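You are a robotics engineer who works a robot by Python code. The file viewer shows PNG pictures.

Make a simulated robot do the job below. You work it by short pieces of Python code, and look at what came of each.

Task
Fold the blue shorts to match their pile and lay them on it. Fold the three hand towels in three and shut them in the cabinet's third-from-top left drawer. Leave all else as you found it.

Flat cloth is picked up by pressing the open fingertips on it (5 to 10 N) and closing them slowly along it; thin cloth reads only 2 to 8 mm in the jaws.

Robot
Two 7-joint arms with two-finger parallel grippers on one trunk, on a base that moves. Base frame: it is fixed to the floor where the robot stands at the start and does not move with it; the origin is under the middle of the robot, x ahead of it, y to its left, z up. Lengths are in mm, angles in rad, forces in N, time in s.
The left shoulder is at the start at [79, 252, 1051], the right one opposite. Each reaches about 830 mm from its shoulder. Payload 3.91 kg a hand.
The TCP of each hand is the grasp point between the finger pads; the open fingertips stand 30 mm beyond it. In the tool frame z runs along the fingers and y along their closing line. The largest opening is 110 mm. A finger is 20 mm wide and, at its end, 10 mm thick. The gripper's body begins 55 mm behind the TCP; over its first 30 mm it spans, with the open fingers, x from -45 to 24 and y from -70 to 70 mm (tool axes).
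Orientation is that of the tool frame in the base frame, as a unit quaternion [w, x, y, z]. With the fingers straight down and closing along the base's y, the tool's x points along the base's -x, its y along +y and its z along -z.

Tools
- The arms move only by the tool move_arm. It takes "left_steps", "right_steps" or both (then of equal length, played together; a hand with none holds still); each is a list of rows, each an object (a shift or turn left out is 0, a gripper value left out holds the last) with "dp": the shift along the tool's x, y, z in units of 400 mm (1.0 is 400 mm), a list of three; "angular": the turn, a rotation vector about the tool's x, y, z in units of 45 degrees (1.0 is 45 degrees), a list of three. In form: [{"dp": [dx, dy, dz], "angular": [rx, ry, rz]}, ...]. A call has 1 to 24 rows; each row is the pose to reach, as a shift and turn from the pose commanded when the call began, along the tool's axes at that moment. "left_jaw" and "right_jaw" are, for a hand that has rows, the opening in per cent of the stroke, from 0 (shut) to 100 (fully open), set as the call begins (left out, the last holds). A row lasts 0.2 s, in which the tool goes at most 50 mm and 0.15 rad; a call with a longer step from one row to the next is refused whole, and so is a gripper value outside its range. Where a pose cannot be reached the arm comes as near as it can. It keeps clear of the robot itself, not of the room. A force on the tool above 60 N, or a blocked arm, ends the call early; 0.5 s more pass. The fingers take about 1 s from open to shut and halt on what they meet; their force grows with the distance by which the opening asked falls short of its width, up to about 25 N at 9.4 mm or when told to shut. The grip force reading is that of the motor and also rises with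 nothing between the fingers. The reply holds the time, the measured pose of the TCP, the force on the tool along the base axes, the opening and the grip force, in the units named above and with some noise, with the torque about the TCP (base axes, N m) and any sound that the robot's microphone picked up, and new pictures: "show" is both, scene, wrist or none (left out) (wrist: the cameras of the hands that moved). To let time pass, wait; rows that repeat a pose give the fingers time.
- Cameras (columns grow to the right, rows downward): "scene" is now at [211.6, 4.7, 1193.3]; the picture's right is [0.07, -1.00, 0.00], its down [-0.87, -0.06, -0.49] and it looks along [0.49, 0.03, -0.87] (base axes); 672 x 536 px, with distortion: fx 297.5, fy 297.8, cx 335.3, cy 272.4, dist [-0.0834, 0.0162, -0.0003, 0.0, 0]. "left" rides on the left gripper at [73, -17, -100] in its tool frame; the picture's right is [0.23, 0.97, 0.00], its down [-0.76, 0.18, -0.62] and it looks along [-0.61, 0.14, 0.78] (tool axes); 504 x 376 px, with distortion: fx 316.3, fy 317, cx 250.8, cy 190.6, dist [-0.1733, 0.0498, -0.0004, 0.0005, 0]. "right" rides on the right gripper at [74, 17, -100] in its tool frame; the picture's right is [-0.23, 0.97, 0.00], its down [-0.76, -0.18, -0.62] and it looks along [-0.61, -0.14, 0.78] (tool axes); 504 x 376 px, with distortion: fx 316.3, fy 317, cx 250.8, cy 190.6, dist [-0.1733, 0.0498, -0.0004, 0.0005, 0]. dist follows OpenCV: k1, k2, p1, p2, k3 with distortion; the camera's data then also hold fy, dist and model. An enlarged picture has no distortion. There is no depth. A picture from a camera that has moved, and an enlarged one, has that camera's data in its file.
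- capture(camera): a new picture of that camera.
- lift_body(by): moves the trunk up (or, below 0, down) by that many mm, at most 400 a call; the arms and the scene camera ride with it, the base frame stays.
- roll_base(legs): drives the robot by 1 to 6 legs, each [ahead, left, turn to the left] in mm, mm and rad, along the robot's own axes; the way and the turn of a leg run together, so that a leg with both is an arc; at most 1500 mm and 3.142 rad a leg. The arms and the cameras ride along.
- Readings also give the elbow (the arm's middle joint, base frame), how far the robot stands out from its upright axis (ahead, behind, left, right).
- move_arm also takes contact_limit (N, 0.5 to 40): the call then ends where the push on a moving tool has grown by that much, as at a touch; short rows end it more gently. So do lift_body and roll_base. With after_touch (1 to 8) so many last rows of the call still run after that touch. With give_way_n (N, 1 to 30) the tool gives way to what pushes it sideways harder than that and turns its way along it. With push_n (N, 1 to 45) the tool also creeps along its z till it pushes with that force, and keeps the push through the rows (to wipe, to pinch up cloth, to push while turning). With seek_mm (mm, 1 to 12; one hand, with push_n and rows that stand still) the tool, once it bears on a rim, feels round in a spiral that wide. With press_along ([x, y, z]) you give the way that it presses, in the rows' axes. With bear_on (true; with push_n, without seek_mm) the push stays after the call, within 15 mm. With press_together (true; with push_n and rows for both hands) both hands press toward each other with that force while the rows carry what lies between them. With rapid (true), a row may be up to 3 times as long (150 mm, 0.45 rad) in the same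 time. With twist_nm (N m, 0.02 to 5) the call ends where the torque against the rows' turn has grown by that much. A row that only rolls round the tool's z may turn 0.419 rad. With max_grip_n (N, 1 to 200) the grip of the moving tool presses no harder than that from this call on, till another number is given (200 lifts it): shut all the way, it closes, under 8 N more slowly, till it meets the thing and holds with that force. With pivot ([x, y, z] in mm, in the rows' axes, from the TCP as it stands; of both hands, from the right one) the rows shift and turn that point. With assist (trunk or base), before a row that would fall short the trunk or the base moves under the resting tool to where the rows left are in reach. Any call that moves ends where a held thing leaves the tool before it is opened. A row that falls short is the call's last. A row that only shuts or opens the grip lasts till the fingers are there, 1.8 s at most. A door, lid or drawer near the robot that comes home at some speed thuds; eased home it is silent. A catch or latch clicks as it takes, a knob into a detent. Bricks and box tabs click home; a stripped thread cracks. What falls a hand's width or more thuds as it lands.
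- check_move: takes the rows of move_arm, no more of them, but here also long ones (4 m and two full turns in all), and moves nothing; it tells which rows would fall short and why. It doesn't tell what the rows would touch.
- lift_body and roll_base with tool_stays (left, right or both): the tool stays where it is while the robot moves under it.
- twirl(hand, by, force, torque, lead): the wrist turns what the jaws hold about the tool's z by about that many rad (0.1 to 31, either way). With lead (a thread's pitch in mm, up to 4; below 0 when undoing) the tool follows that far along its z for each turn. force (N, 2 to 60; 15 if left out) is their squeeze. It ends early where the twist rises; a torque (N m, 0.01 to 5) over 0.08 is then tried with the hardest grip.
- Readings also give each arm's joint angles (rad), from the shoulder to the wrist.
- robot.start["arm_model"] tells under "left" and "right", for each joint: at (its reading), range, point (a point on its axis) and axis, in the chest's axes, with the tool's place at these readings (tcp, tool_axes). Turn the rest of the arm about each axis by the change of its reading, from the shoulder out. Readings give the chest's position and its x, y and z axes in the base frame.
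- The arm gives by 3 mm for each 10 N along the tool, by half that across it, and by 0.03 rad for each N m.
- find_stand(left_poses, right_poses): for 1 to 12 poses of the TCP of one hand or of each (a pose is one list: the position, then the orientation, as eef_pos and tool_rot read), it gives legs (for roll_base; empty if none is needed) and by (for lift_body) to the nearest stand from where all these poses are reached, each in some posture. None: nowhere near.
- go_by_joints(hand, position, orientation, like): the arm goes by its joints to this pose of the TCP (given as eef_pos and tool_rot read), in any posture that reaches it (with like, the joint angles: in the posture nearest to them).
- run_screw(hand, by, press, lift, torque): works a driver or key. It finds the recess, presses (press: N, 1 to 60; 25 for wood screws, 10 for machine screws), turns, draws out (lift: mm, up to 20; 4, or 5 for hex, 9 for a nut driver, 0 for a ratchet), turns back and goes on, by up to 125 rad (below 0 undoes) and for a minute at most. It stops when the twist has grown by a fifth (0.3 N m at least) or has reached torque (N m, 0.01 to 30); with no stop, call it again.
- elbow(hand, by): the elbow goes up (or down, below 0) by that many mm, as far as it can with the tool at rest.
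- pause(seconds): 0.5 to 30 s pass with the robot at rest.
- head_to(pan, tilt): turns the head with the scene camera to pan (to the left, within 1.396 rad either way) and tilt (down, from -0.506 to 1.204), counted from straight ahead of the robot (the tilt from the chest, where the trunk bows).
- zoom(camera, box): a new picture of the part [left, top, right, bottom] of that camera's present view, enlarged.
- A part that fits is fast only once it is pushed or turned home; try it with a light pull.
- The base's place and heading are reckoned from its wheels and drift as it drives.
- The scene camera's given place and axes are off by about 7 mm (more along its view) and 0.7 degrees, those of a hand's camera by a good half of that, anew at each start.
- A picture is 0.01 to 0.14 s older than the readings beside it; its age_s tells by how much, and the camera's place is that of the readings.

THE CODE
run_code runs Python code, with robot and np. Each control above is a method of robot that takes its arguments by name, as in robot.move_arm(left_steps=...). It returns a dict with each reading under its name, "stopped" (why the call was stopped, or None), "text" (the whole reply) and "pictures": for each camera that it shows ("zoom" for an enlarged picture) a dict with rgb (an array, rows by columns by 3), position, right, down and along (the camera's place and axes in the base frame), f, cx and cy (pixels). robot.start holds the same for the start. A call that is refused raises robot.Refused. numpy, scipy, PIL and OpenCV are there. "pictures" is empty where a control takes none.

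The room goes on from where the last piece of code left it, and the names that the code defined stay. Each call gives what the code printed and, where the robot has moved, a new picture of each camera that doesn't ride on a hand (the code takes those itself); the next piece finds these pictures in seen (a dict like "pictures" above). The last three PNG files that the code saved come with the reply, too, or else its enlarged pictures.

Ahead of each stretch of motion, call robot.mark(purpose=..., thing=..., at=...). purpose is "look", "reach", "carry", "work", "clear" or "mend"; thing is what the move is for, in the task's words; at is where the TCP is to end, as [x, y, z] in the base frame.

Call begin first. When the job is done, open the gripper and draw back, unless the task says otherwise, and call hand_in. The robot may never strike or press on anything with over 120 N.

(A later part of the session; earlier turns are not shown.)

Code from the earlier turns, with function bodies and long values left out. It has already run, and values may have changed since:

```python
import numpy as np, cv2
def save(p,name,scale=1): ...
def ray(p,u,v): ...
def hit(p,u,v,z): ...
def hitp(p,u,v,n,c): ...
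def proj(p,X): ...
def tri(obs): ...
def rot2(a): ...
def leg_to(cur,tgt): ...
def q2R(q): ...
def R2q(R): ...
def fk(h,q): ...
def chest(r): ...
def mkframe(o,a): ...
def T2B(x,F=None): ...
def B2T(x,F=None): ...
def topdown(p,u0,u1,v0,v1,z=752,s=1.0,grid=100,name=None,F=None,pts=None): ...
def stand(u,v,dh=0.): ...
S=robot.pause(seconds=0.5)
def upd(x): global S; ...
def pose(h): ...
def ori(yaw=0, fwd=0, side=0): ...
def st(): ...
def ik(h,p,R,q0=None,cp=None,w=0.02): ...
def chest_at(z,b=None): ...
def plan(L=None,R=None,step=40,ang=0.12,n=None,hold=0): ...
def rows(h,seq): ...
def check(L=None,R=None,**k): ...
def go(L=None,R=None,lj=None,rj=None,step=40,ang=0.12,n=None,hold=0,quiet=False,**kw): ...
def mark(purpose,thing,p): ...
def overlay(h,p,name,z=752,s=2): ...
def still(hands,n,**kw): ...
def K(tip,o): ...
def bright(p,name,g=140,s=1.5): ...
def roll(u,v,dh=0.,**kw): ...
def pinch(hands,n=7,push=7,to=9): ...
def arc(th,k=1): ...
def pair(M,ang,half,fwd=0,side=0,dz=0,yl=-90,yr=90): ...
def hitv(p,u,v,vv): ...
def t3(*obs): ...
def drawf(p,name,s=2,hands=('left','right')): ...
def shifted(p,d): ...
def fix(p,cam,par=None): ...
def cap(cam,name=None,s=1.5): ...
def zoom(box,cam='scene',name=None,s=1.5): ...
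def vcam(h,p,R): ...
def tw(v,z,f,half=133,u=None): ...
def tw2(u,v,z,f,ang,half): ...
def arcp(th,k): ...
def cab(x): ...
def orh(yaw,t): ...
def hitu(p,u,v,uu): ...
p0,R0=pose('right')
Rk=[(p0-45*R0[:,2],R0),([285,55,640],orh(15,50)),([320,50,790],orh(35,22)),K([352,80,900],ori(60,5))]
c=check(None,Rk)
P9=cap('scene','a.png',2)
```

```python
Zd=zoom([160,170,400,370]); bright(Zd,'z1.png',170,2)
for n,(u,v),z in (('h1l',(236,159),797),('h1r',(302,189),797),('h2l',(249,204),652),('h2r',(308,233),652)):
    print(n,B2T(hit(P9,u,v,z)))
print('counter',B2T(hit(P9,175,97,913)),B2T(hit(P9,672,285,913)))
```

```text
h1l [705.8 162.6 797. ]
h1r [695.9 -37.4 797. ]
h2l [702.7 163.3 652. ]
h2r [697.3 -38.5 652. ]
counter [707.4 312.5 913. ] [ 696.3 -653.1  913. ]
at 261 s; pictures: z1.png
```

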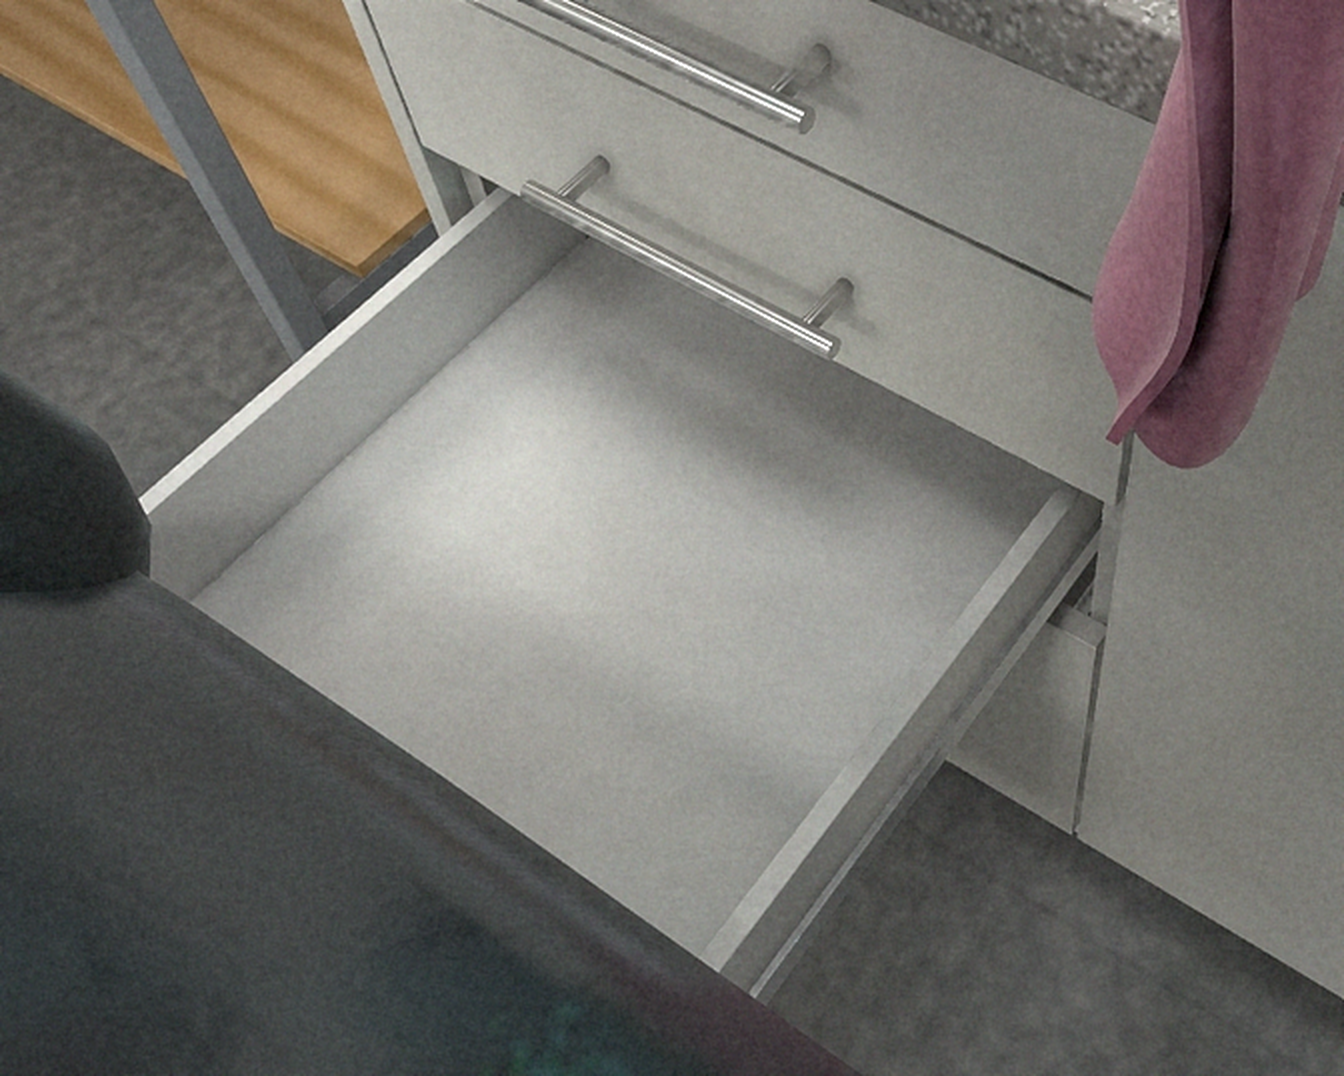

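```python
print(hitu(Zd,425/2,148/2,742),hitu(Zd,1103/2,503/2,735),hitu(Zd,1098/2,645/2,735))
for z in (520,535,550,565):
    a=B2T(hit(Zd,505/2,199/2,z));b=B2T(hit(Zd,147/2,515/2,z));c_=B2T(hit(Zd,1060/2,487/2,z));d=B2T(hit(Zd,703/2,952/2,z))
    print(z,a,b,c_,d,(b[1]+d[1])/2)
for vv in (265,275,285): print(vv,hitv(Zd,195/2,598/2,vv),hitv(Zd,560/2,262/2,vv),hitv(Zd,147/2,515/2,vv))
```

```text
[742.  289.  594.9] [ 735.  -175.8  570.8] [ 735.  -183.2  428.7]
520 [784.  287.5 520. ] [487.4 296.6 520. ] [ 765.8 -135.6  520. ] [ 443.6 -121.7  520. ] 87.40928655288832
535 [773.8 273.9 535. ] [483.5 282.7 535. ] [ 756.  -140.2  535. ] [ 440.6 -126.7  535. ] 78.01386384847228
550 [763.6 260.3 550. ] [479.6 268.9 550. ] [ 746.2 -144.9  550. ] [ 437.6 -131.7  550. ] 68.61844114405623
565 [753.4 246.7 565. ] [475.6 255.1 565. ] [ 736.4 -149.6  565. ] [ 434.6 -136.7  565. ] 59.22301843964014
265 [470.8 265.  480.4] [793.1 265.  465.7] [478.4 265.  554.3]
275 [473.6 275.  468.3] [801.  275.  453.4] [481.3 275.  543.4]
285 [476.3 285.  456.3] [808.9 285.  441.1] [484.1 285.  532.5]
at 261 s; pictures: none, as the robot has not moved
```

```python
Lk=[K([575,-100,1060],ori(-92,0,15)),K([555,100,920],ori(-91,5,4)),K([548,215,800],ori(-91,8,0))]
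full=Lk+[K([548,205,745],ori(-91,10)),K([547,60,600],ori(-91,14)),K([545,-55,492],ori(-91,10))]
c=check(full,step=40)
if 'every row is in reach' in c['text']:
    mark('carry','pink hand towel',Lk[-1][0])
    go(Lk,step=32); print('elbow',B2T(S['left_elbow']))
    HL=cap('left','left.png',2); Z=zoom([100,90,400,370],name='z1.png')
```

```text
rows 25 every row is in reach
TEXT ["left joints allow a turn about the tool's z of: [3.142, -2.793]"]
left tcp [548.8 211.  829.2] tip [548.8 215.2 799.5] z [ -0.  14. -99.] x [-100.    2.    0.] gap 9.4 gf 22.8 F [-0.2  0.4 -0.9] q [1.934, 1.573, -1.583, 1.623, 1.421, -1.398, 0.122]
right tcp [ 500.6 -625.9  930.3] tip [ 503.3 -626.   900.4] z [   9.   -0. -100.] x [-56. -83.  -5.] gap 49.8 gf 0.1 F [-0.1 -0.   0.4] q [2.292, 0.946, -1.639, 2.274, 1.614, -1.536, 0.283]
t 265.7 stopped None base [ 104.6 -383.9] -1.637 chest [ 161.6 -390.4 1091.8] pitch 0.542 out [470.0, 310.0, 670.0, 570.0]
elbow [ 245.9  190.1 1076. ]
at 266 s; pictures: scene, left.png, z1.png
```

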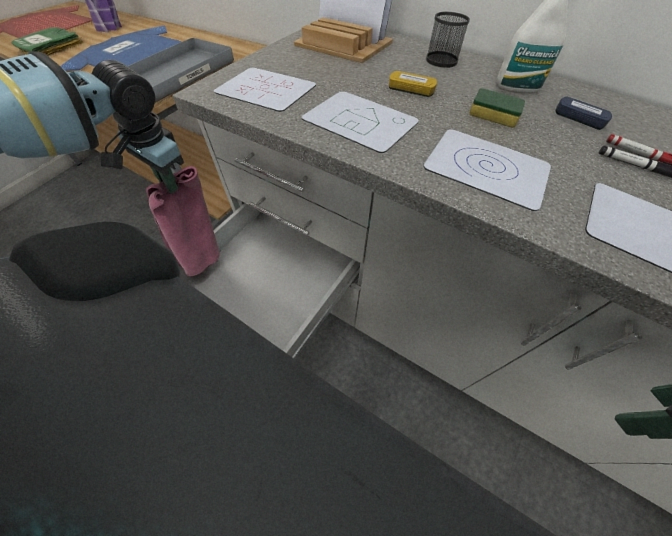

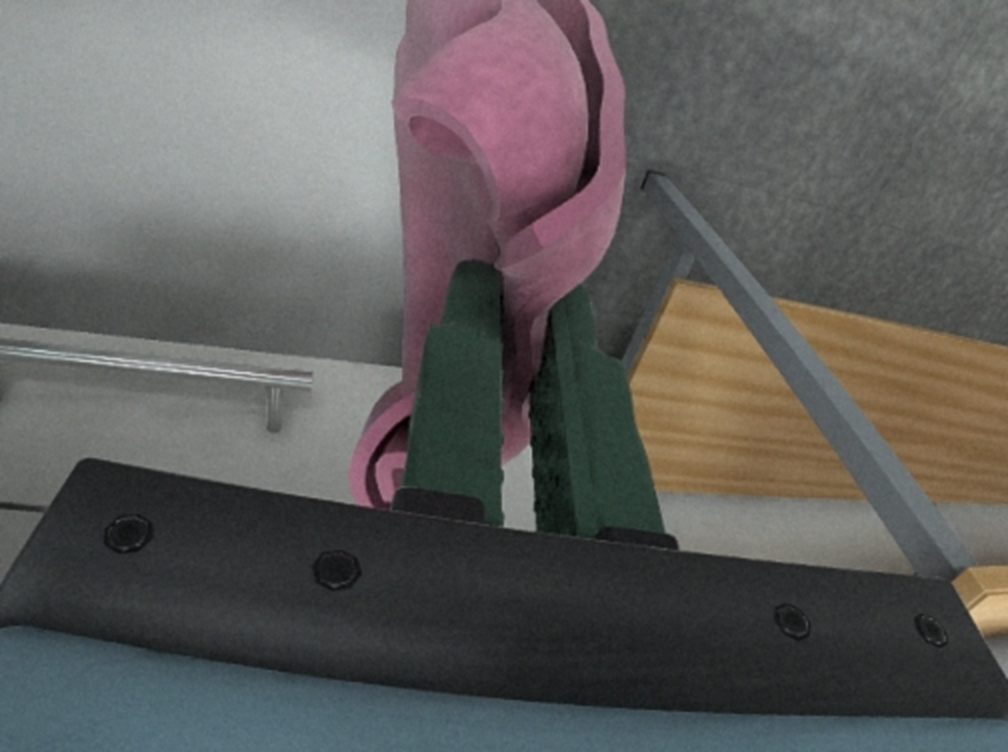

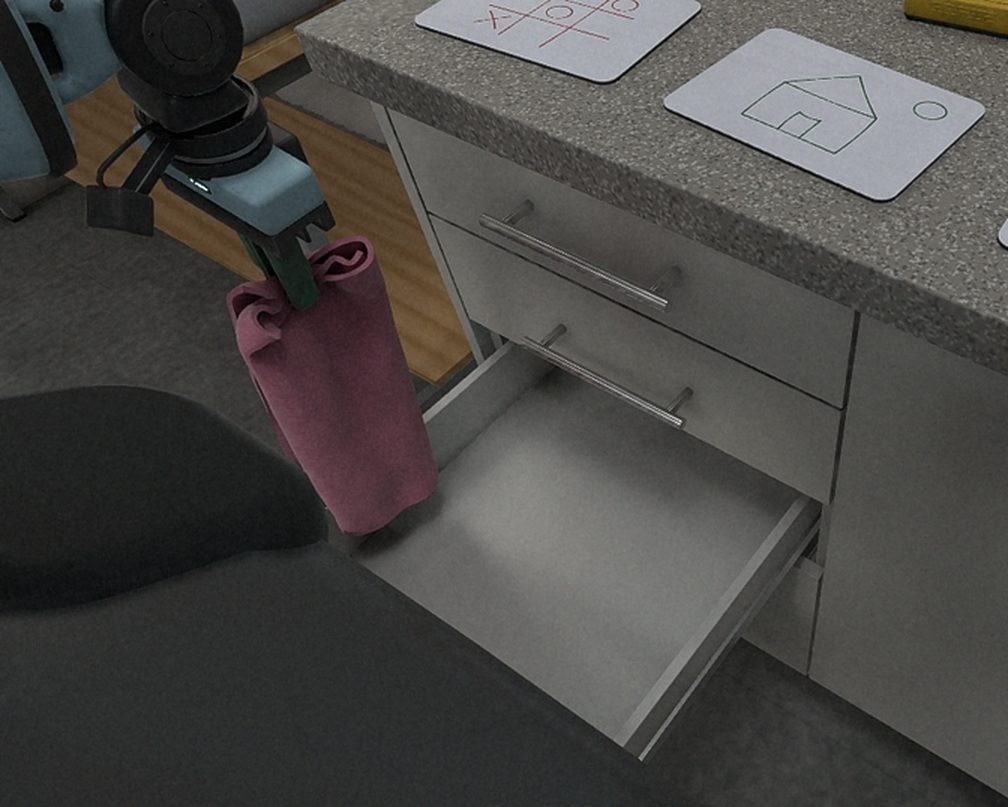

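```python
print(t3((HL,312/2,380/2),(Zd,525/2,188/2)))
Lk=[K([548,215,752],ori(-91,10)),K([548,185,715],ori(-91,12)),K([547,55,600],ori(-91,16)),K([545,-52,510],ori(-91,10))]
c=check(Lk,step=25)
if 'every row is in reach' in c['text']:
    mark('carry','pink hand towel',Lk[-1][0])
    go(Lk,step=25); print('elbow',B2T(S['left_elbow']))
    HL=cap('left','left.png',2); Z=zoom([140,150,400,370],name='z1.png')
```

```text
(array([696.9, 156.3, 657.2]), [4.6, 4.6])
rows 17 every row is in reach
TEXT ["left joints allow a turn about the tool's z of: [4.189, -2.094]"]
left tcp [546.4 -56.7 539.8] tip [546.5 -51.3 510.3] z [  0.  18. -98.] x [-100.    2.   -0.] gap 9.4 gf 22.7 F [-0.4  0.4 -0.4] q [1.473, 0.867, -1.803, 1.541, 0.949, -1.03, 1.031]
right tcp [ 500.6 -625.8  930.4] tip [ 503.3 -625.9  900.5] z [   9.   -0. -100.] x [-56. -83.  -5.] gap 49.8 gf 0.1 F [-0.2 -0.   0.3] q [2.292, 0.946, -1.639, 2.274, 1.614, -1.536, 0.284]
t 272.5 stopped None base [ 104.6 -383.9] -1.637 chest [ 161.5 -390.3 1091.7] pitch 0.542 out [470.0, 310.0, 560.0, 570.0]
elbow [396.6  82.2 934.1]
at 273 s; pictures: scene, left.png, z1.png
```

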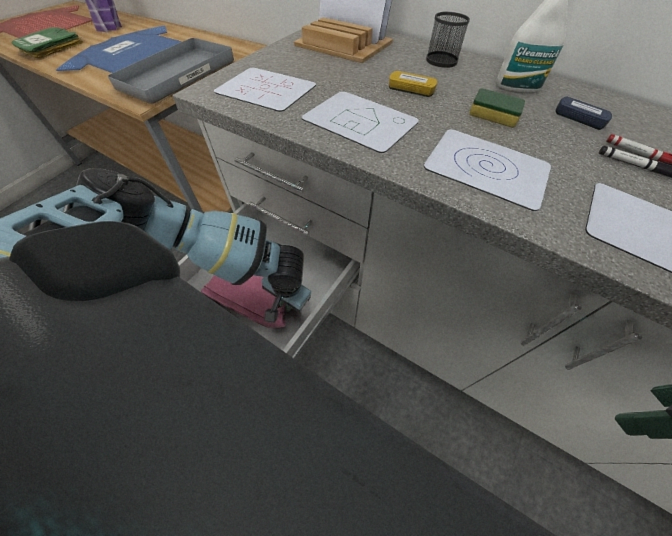

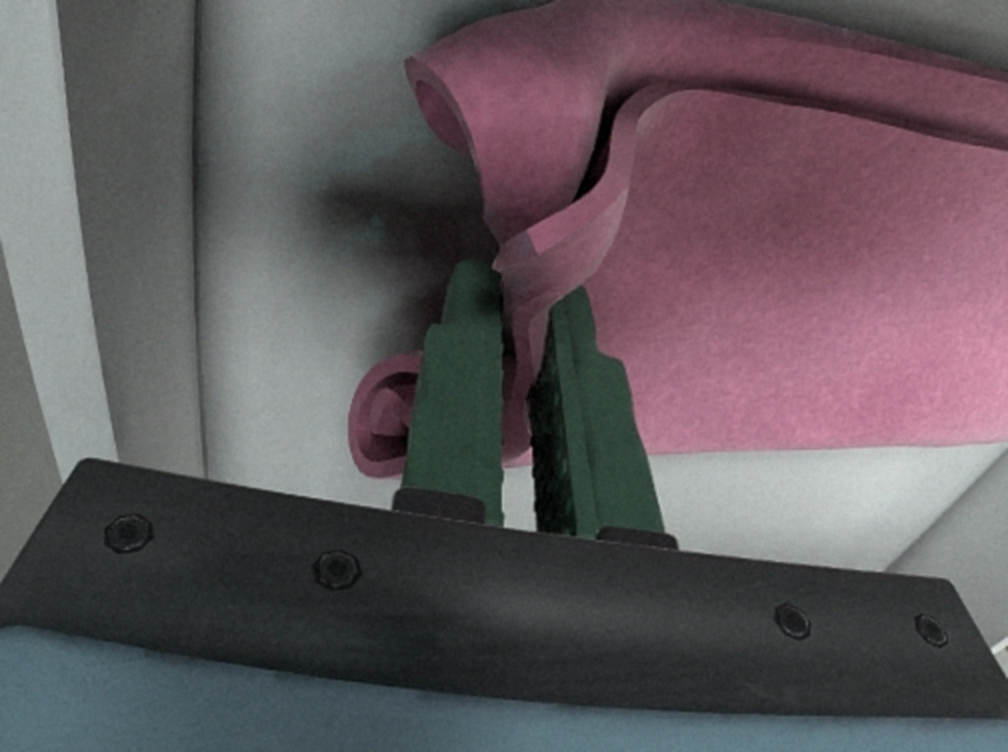

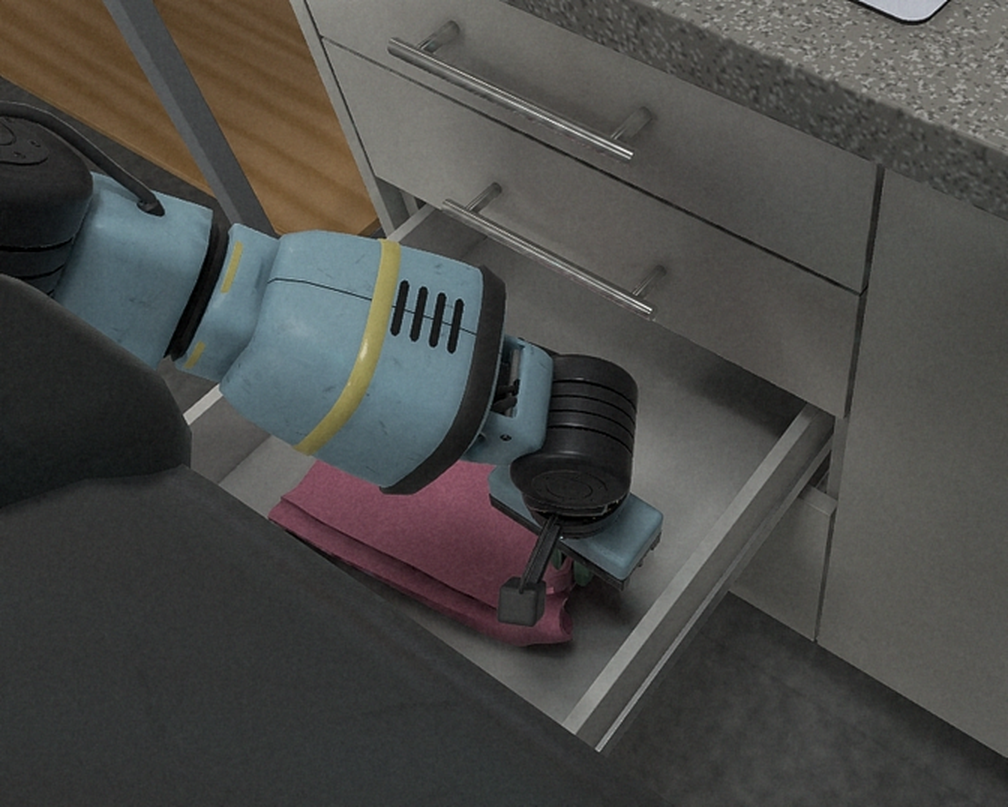

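```python
go([K([545,-55,492],ori(-91,5))],step=12,quiet=True); print(S['left_wrist_force'])
mark('clear','pink hand towel',[500,0,800])
still(['left'],1,left_jaw=45)
Lk=[K([545,-75,500],ori(-91,0)),K([543,-80,540],ori(-91,0)),K([505,20,700],ori(-91,0))]
c=check(Lk,step=30)
if 'every row is in reach' in c['text']:
    go(Lk,step=30)
    HL=cap('left','left.png',2); Z=zoom([150,200,380,370],name='z1.png')
```

```text
TEXT ["left joints allow a turn about the tool's z of: [4.189, -2.269]"]
[-0.1, 0.3, 0.6]
rows 9 every row is in reach
TEXT ["left joints allow a turn about the tool's z of: [3.665, -2.269]"]
left tcp [504.8  19.  730.8] tip [504.7  19.1 700.8] z [  -0.    0. -100.] x [-100.    2.    0.] gap 49.5 gf 0.0 F [ 0.1  0.  -0.1] q [1.682, 1.454, -1.637, 2.053, 1.279, -1.164, 0.712]
right tcp [ 500.5 -626.1  930.2] tip [ 503.2 -626.1  900.3] z [   9.   -0. -100.] x [-56. -83.  -5.] gap 49.8 gf 0.0 F [-0.1  0.1  0.5] q [2.292, 0.946, -1.639, 2.274, 1.614, -1.536, 0.283]
t 276.4 stopped None base [ 104.6 -383.9] -1.637 chest [ 161.5 -390.4 1091.9] pitch 0.542 out [470.0, 310.0, 650.0, 570.0]
at 276 s; pictures: scene, left.png, z1.png
```

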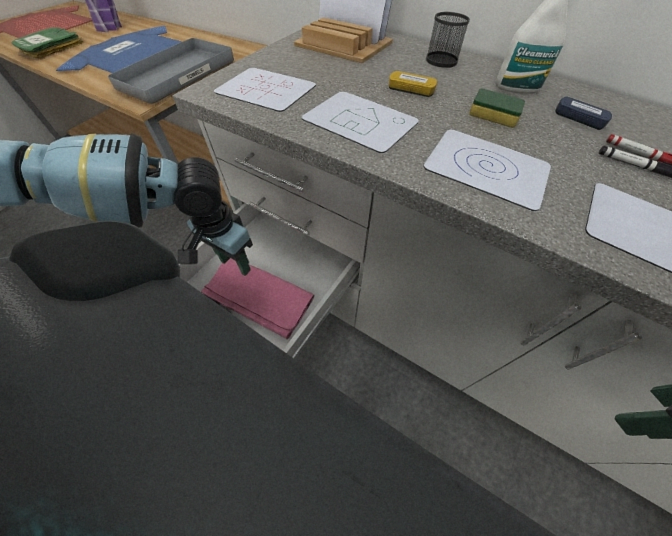

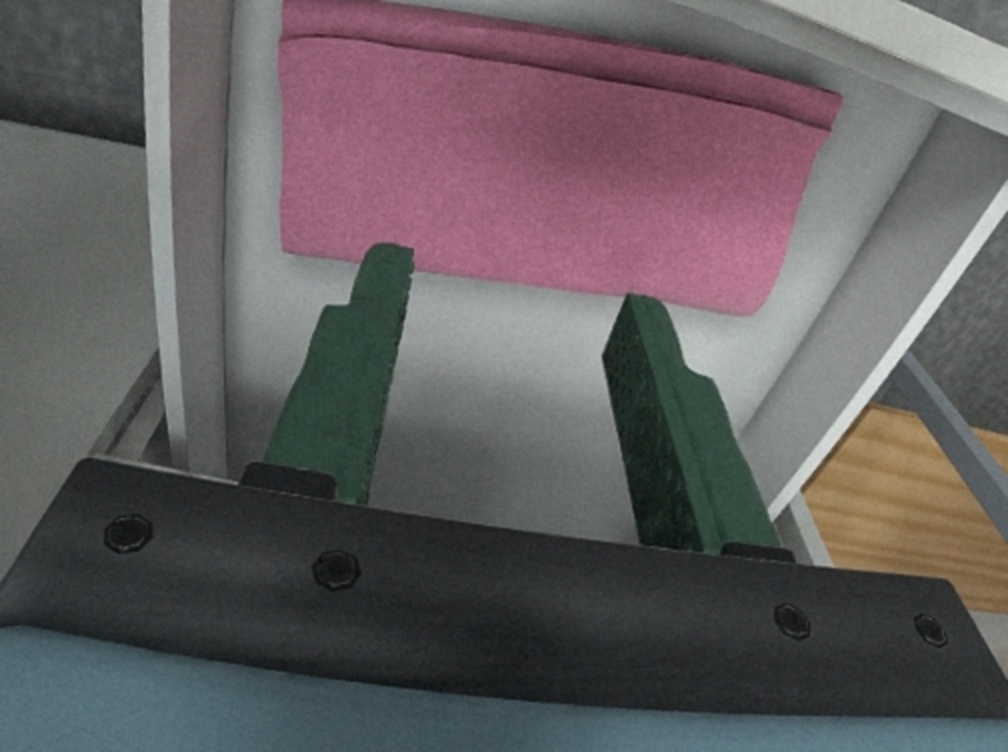

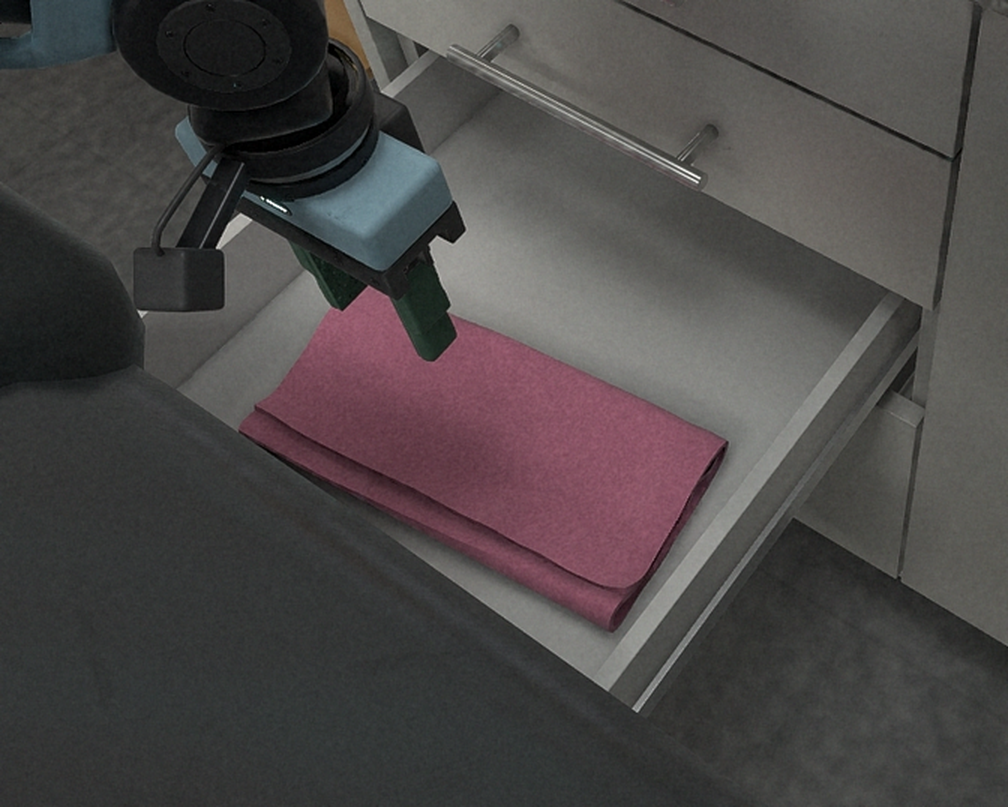

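```python
print(t3((HL,283/2,250/2),(Z,728/1.5,442/1.5)),t3((HL,842/2,97/2),(Z,240/1.5,430/1.5)),t3((HL,832/2,129/2),(Z,256/1.5,406/1.5)))
print([B2T(hit(HL,u/2,v/2,490)) for u,v in ((283,250),(752,315),(842,97))],B2T(hit(Z,612/1.5,630/1.5,480)))
PDR=cap('scene')
Lk=[K([510,-20,810],ori(-100,0)),K([520,-150,905],ori(-130,5))]
c=check(Lk)
if 'every row is in reach' in c['text']:
    mark('reach','tan hand towel',[-620,150,930])
    go(Lk,quiet=True)
    b=S['robot x, y, heading']
    s1=stand(60,-390,-0.1); s2=stand(-380,-262,0)
    x=upd(robot.roll_base(legs=[leg_to(b,s1),leg_to(s1,s2)]))
    upd(robot.head_to(pan=0,tilt=0.85)); st()
    P=cap('scene'); topdown(P,-900,100,-50,750,s=1.1,grid=100,name='a.png')
```

```text
(array([618.6, -95.8, 493.5]), [4.2, 4.2]) (array([457.9, 176.9, 516. ]), [0.5, 0.5]) (array([472.7, 171.2, 529.6]), [1.2, 1.2])
[array([615.8, -96.9, 490. ]), array([599.1, 198.5, 490. ]), array([459.7, 191.8, 490. ])] [ 480.  -100.3  480. ]
rows 8 every row is in reach
TEXT ["left joints allow a turn about the tool's z of: [3.491, -2.269]"]
left tcp [-680.5   86.   934.4] tip [-683.1   85.5  904.5] z [  -9.   -2. -100.] x [-53. -84.   6.] gap 49.5 gf 0.1 F [-0.3 -0.3 -0.2] q [2.091, 1.03, -1.396, 2.257, 1.641, -1.782, 0.593]
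right tcp [-208.   131.3  930.2] tip [-208.3  134.   900.3] z [  -1.    9. -100.] x [ 90. -44.  -5.] gap 49.8 gf 0.1 F [ 0.5 -0.3  0.6] q [2.292, 0.946, -1.639, 2.274, 1.614, -1.536, 0.283]
t 288.3 stopped None base [-392.9 -295.1] 0.067 chest [-395.7 -236.4 1091.4] pitch 0.542 out [470.0, 310.0, 590.0, 570.0]
at 288 s; pictures: scene, a.png
```

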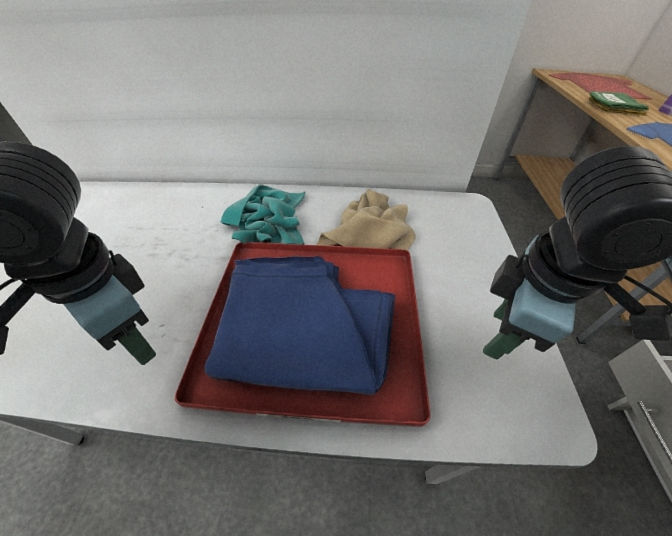

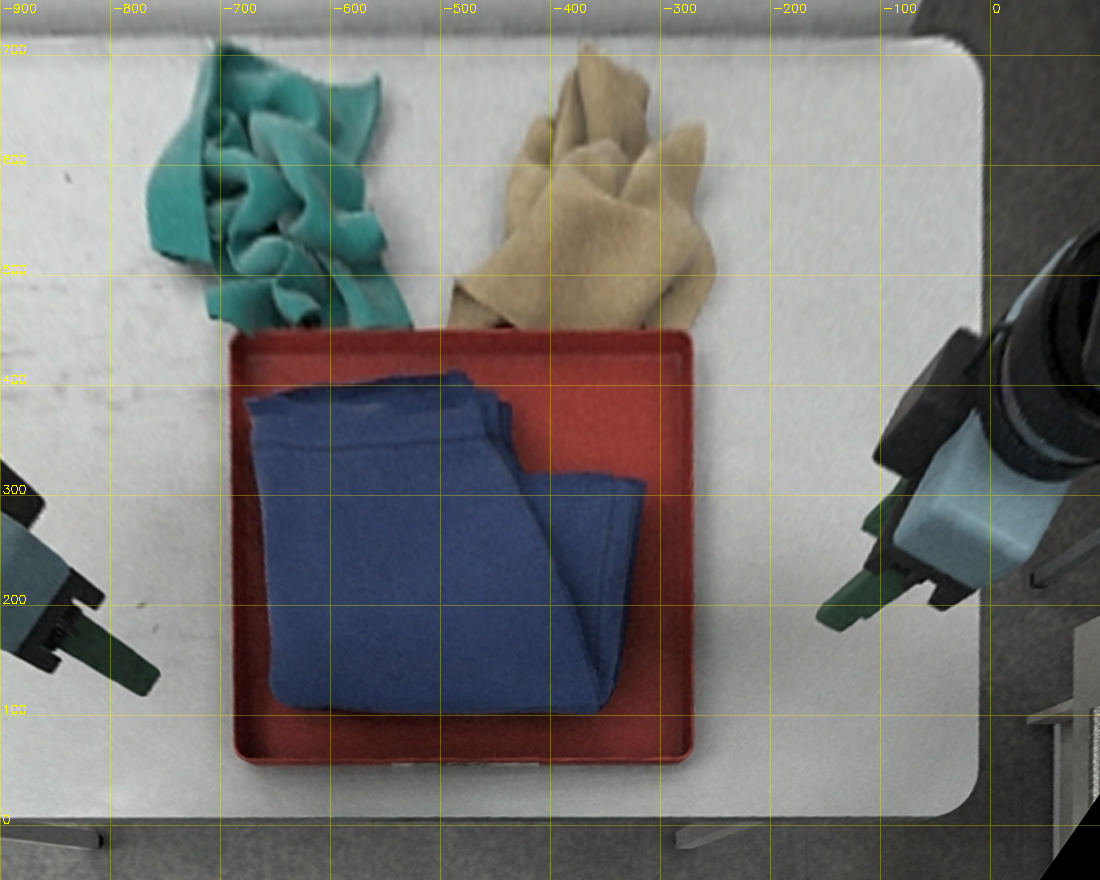

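```python
mark('reach','tan hand towel',[-490,450,890])
roll(-385,-185,0)
Lk=[K([-500,445,865],ori(-90,5))]; Rk=[K([-275,445,865],ori(90,5))]
c=check(Lk,Rk)
if 'every row is in reach' in c['text']:
    Zn=zoom([290,195,450,320],name='z1.png')
    go(Lk,Rk,lj=42,rj=42)
    HL=cap('left','left.png',2);HR=cap('right','right.png',2)
```

```text
rows 8 every row is in reach
TEXT ["left joints allow a turn about the tool's z of: [2.269, -3.665]", "right joints allow a turn about the tool's z of: [3.665, -2.269]"]
left tcp [-499.8  442.8  895.3] tip [-499.9  445.4  865.4] z [  -0.    9. -100.] x [-100.   -0.    0.] gap 46.4 gf 0.0 F [-0.2 -0.5  0. ] q [2.047, 0.351, -1.454, 1.265, 1.414, -1.588, -0.667]
right tcp [-275.1  442.   895.2] tip [-275.1  444.4  865.3] z [   0.    8. -100.] x [100.   0.   0.] gap 45.7 gf 0.0 F [ 0.5 -0.2  0.4] q [2.168, 0.339, -1.66, 1.257, 1.58, -1.471, -0.651]
t 291.9 stopped None base [-385.4 -181.5] 0.005 chest [-383.4 -125.4 1092.9] pitch 0.541 out [680.0, 310.0, 410.0, 410.0]
at 292 s; pictures: scene, z1.png, left.png, right.png
```

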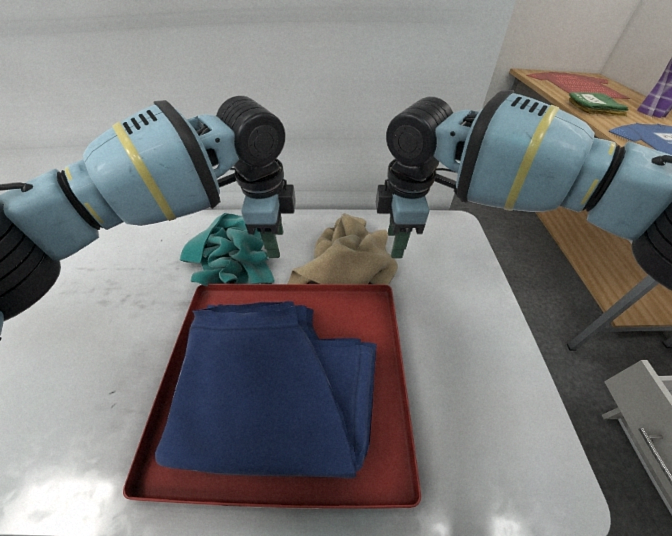

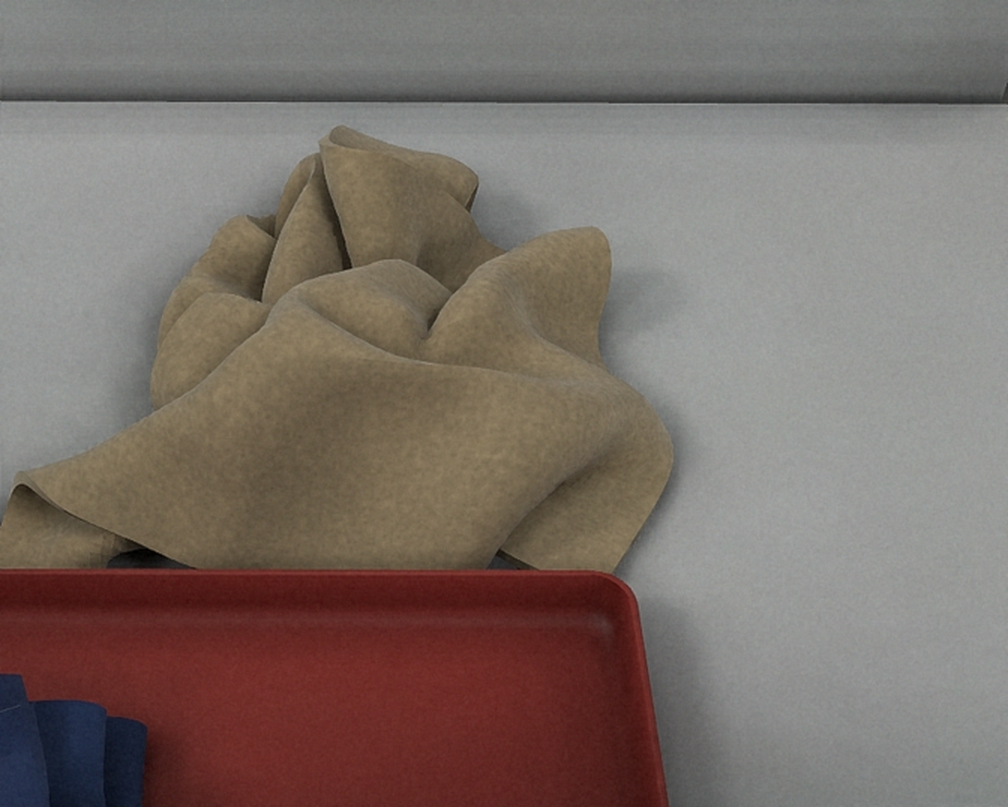

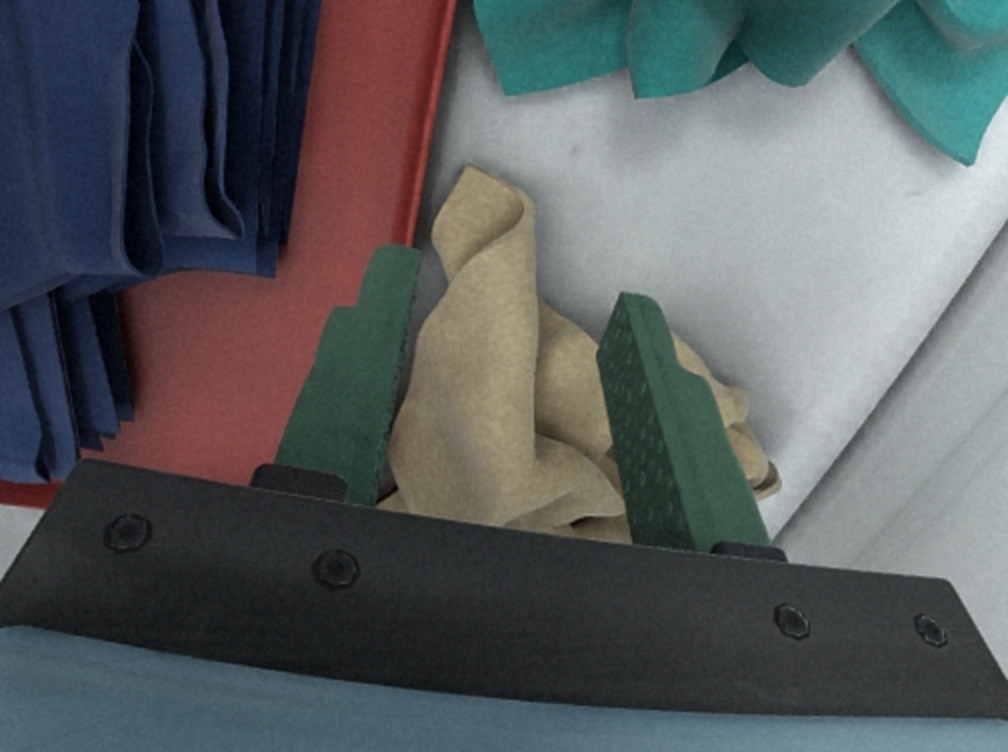

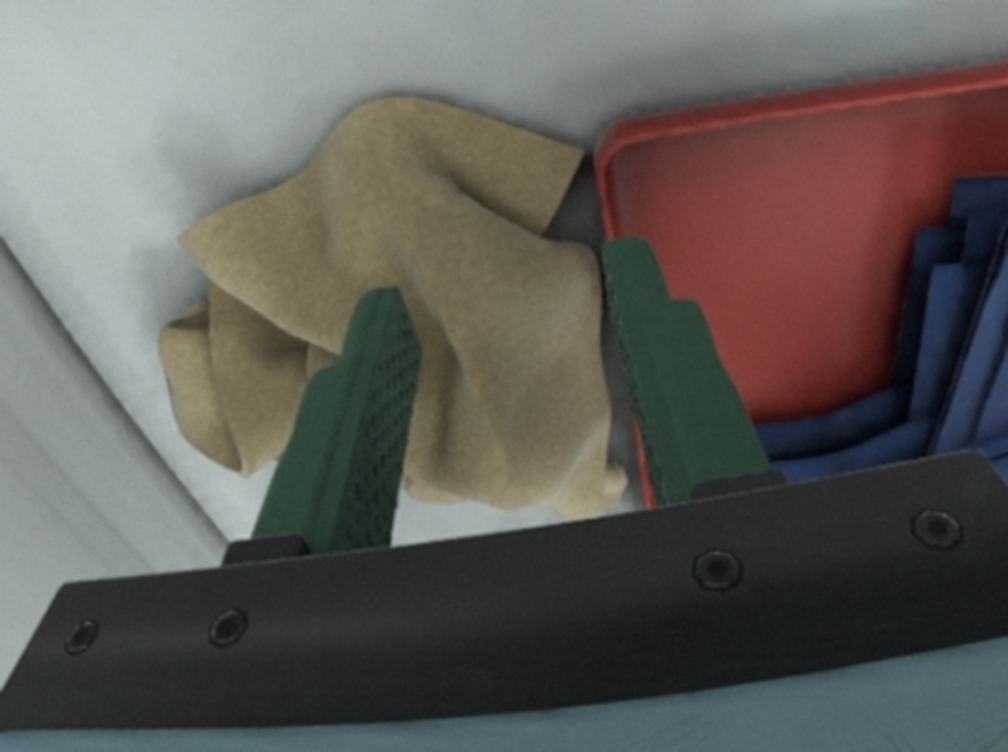

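```python
for z in (753,760): 
    print('R',[B2T(hit(HR,u/2,v/2,z)) for u,v in ((585,151),(545,235),(500,122),(420,98),(470,195))])
    print('L',[B2T(hit(HL,u/2,v/2,z)) for u,v in ((470,165),(432,232),(446,272),(505,185))])
print('rim',[B2T(hit(HR,u/2,v/2,776)) for u,v in ((595,165),(603,230),(612,125))],[B2T(hit(HL,u/2,v/2,776)) for u,v in ((440,120),(420,230))])
print('loop',t3((HL,528/2,200/2),(Zn,20/1.5,474/1.5)))
print('side top',t3((HR,400/2,98/2),(Zn,672/1.5,455/1.5)))
Zr=zoom([170,20,350,160],cam='right',name='z1.png',s=2); Zl=zoom([170,50,330,190],cam='left',name='z2.png',s=2)
```

```text
R [array([-280.7,  424.4,  753. ]), array([-312.5,  446.5,  753. ]), array([-263.2,  453.8,  753. ]), array([-247.7,  481.1,  753. ]), array([-289.4,  472.6,  753. ])]
L [array([-493.8,  440.3,  753. ]), array([-463.1,  430.5,  753. ]), array([-445.8,  439.4,  753. ]), array([-488.4,  455.5,  753. ])]
R [array([-278.4,  424.2,  760. ]), array([-309.3,  445.6,  760. ]), array([-261.4,  452.8,  760. ]), array([-246.4,  479.3,  760. ]), array([-286.8,  471. ,  760. ])]
L [array([-496.1,  439.6,  760. ]), array([-466.3,  430. ,  760. ]), array([-449.5,  438.7,  760. ]), array([-490.9,  454.3,  760. ])]
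rim [array([-278.8,  421.1,  776. ]), array([-304. ,  422.1,  776. ]), array([-265.9,  413.2,  776. ])] [array([-515. ,  424.9,  776. ]), array([-473.6,  424.6,  776. ])]
loop (array([-484.4,  467. ,  768.4]), [6.3, 6.3])
side top (array([-247. ,  488.3,  760.1]), [2.9, 2.9])
at 292 s; pictures: z1.png, z2.png
```

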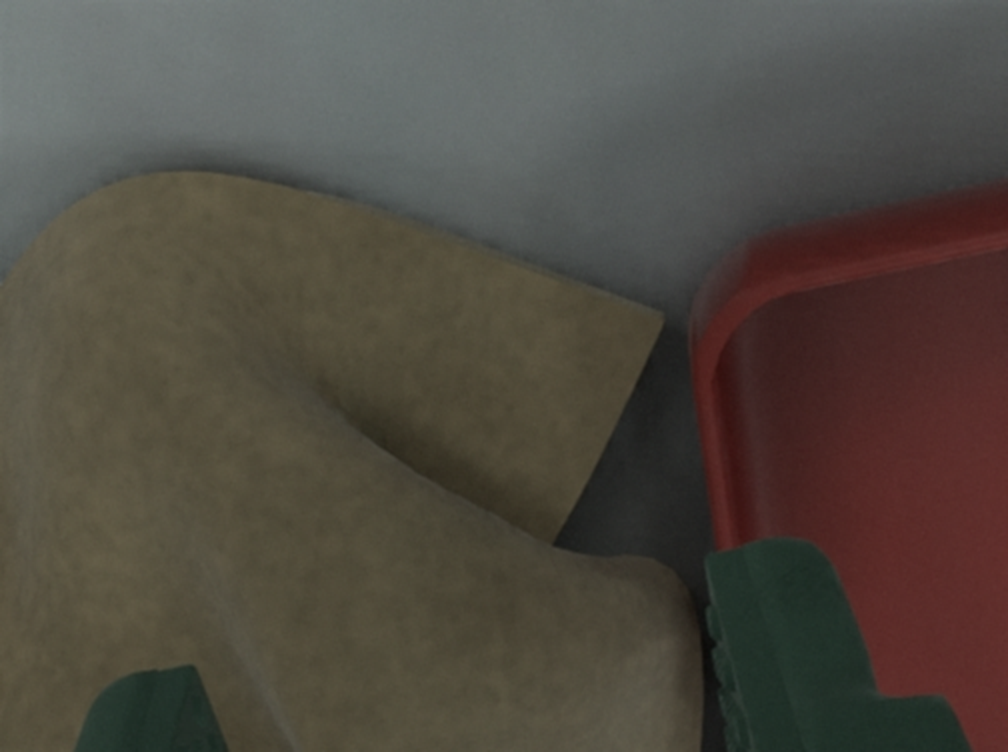

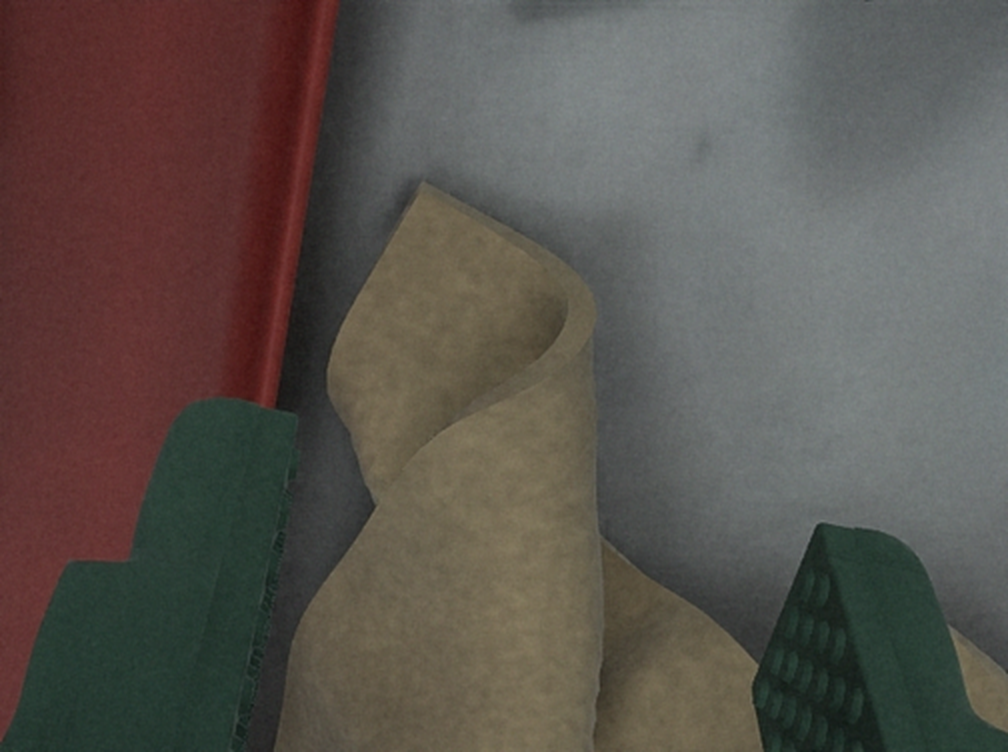

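```python
o=ori(90,0)
Rk=[K([-282,452,790],o),K([-282,452,764],o)]
c=check(None,Rk+[K([-160,492,755],o)])
if 'every row is in reach' in c['text']:
    mark('reach','tan hand towel',Rk[-1][0])
    go(None,Rk,rj=0,step=22,quiet=True,hold=1)
    still(['right'],5,push_n=4); p=pose('right')[0]; print(p,S['right_wrist_force'])
    mark('work','tan hand towel',p+[125,40,0])
    go(None,[(p+[125,40,0],o)],step=18,push_n=4)
    HL=cap('left','left.png',2);HR=cap('right','right.png',2)
```

```text
rows 9 every row is in reach
TEXT ["right joints allow a turn about the tool's z of: [3.665, -2.094]"]
[-281.9  452.8  787.3] [0.3, -0.1, 1.6]
TEXT ["right joints allow a turn about the tool's z of: [4.014, -1.92]"]
left tcp [-500.5  442.3  895.6] tip [-500.6  445.   865.7] z [  -0.    9. -100.] x [-100.   -0.    0.] gap 46.4 gf 0.1 F [-0.1 -0.2 -0.2] q [2.049, 0.354, -1.454, 1.272, 1.414, -1.588, -0.661]
right tcp [-156.5  492.3  786.7] tip [-156.6  492.3  756.7] z [  -0.    0. -100.] x [100.  -0.  -0.] gap 0.0 gf 19.6 F [-0.4 -0.5  4.2] q [1.965, 0.361, -1.641, 0.834, 1.552, -1.388, -1.084]
t 297.0 stopped None base [-385.4 -181.5] 0.005 chest [-383.5 -125.6 1092.4] pitch 0.541 out [730.0, 310.0, 410.0, 410.0]
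at 297 s; pictures: scene, left.png, right.png
```

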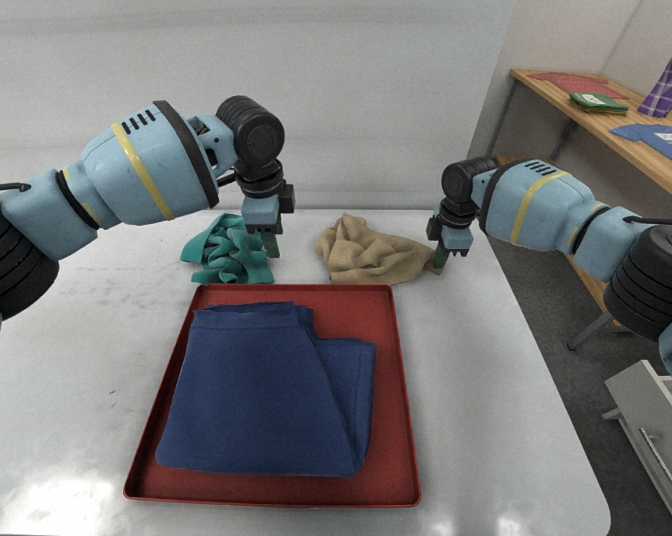

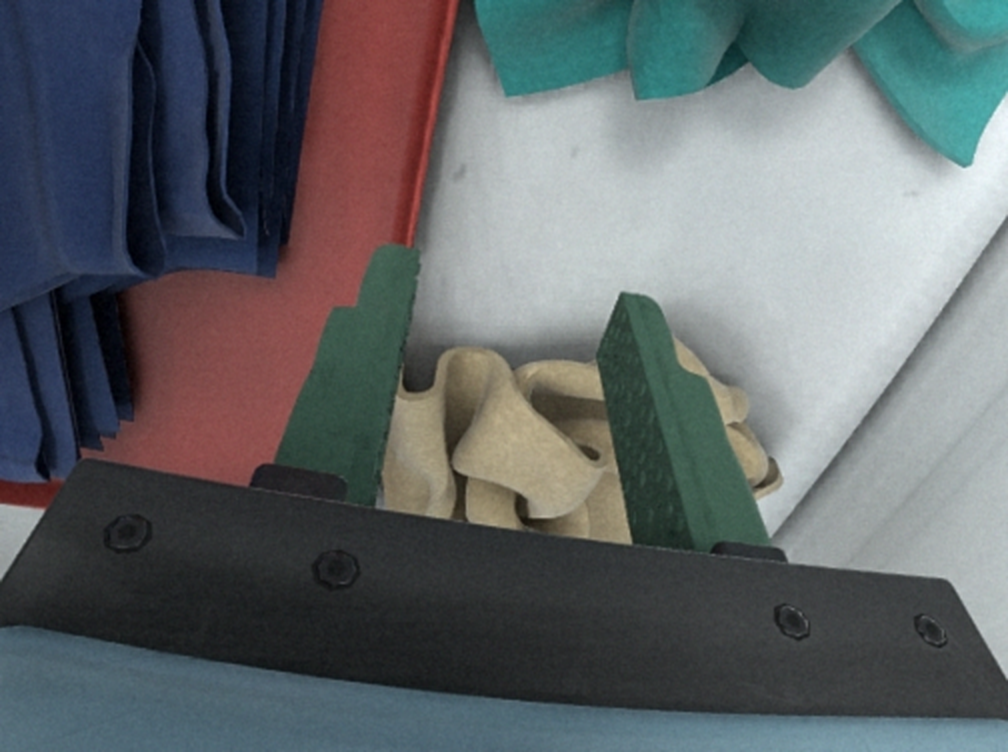

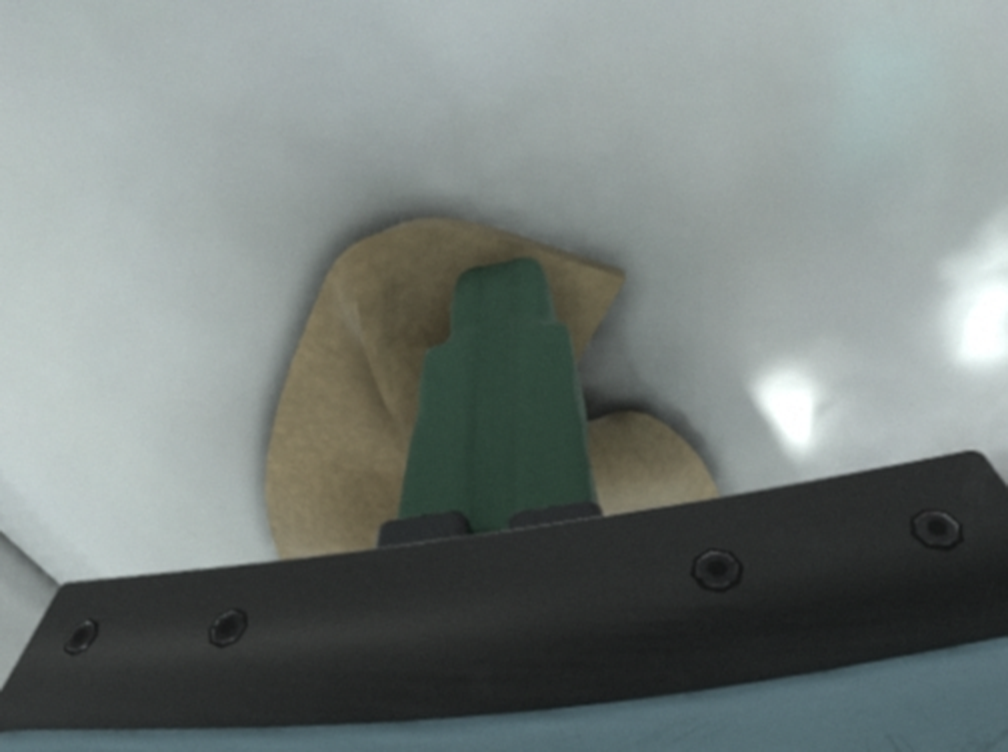

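```python
cR=B2T(hit(HR,626/2,274/2,755)); e1=B2T(hit(HR,582/2,355/2,755)); print(cR,e1)
Rk=[K([-158,490,790],ori(85,0)),K([-170,478,805],ori(62,0))]; Lk=[K([-480,445,855],ori(-90,3)),K([-430,445,835],ori(-90,0))]
c=check(Lk,Rk)
if 'every row is in reach' in c['text']:
    mark('reach','tan hand towel',Rk[-1][0])
    go(Lk,Rk,rj=38,step=25)
    HL=cap('left','left.png',2);HR=cap('right'); overlay('right',HR,'right.png',z=755)
    Zn=zoom([300,195,470,320],name='z1.png')
```

```text
[-158.   463.7  755. ] [-178.6  477.7  755. ]
rows 5 every row is in reach
TEXT ["left joints allow a turn about the tool's z of: [2.269, -3.665]", "right joints allow a turn about the tool's z of: [3.491, -2.443]"]
left tcp [-429.2  445.1  864.9] tip [-429.2  444.9  834.9] z [   0.   -0. -100.] x [-100.    1.   -0.] gap 46.4 gf 0.0 F [-0.  -0.3 -0.2] q [2.025, 0.113, -1.485, 0.99, 1.457, -1.587, -0.707]
right tcp [-170.8  478.4  834.1] tip [-170.6  478.4  804.1] z [   1.    0. -100.] x [ 88. -47.   1.] gap 41.5 gf 0.0 F [ 0.4 -0.2  0.5] q [2.047, 0.414, -1.639, 1.005, 1.564, -1.464, -0.485]
t 298.5 stopped None base [-385.4 -181.6] 0.005 chest [-383.3 -125.3 1091.3] pitch 0.542 out [720.0, 310.0, 330.0, 430.0]
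at 298 s; pictures: scene, left.png, right.png, z1.png
```

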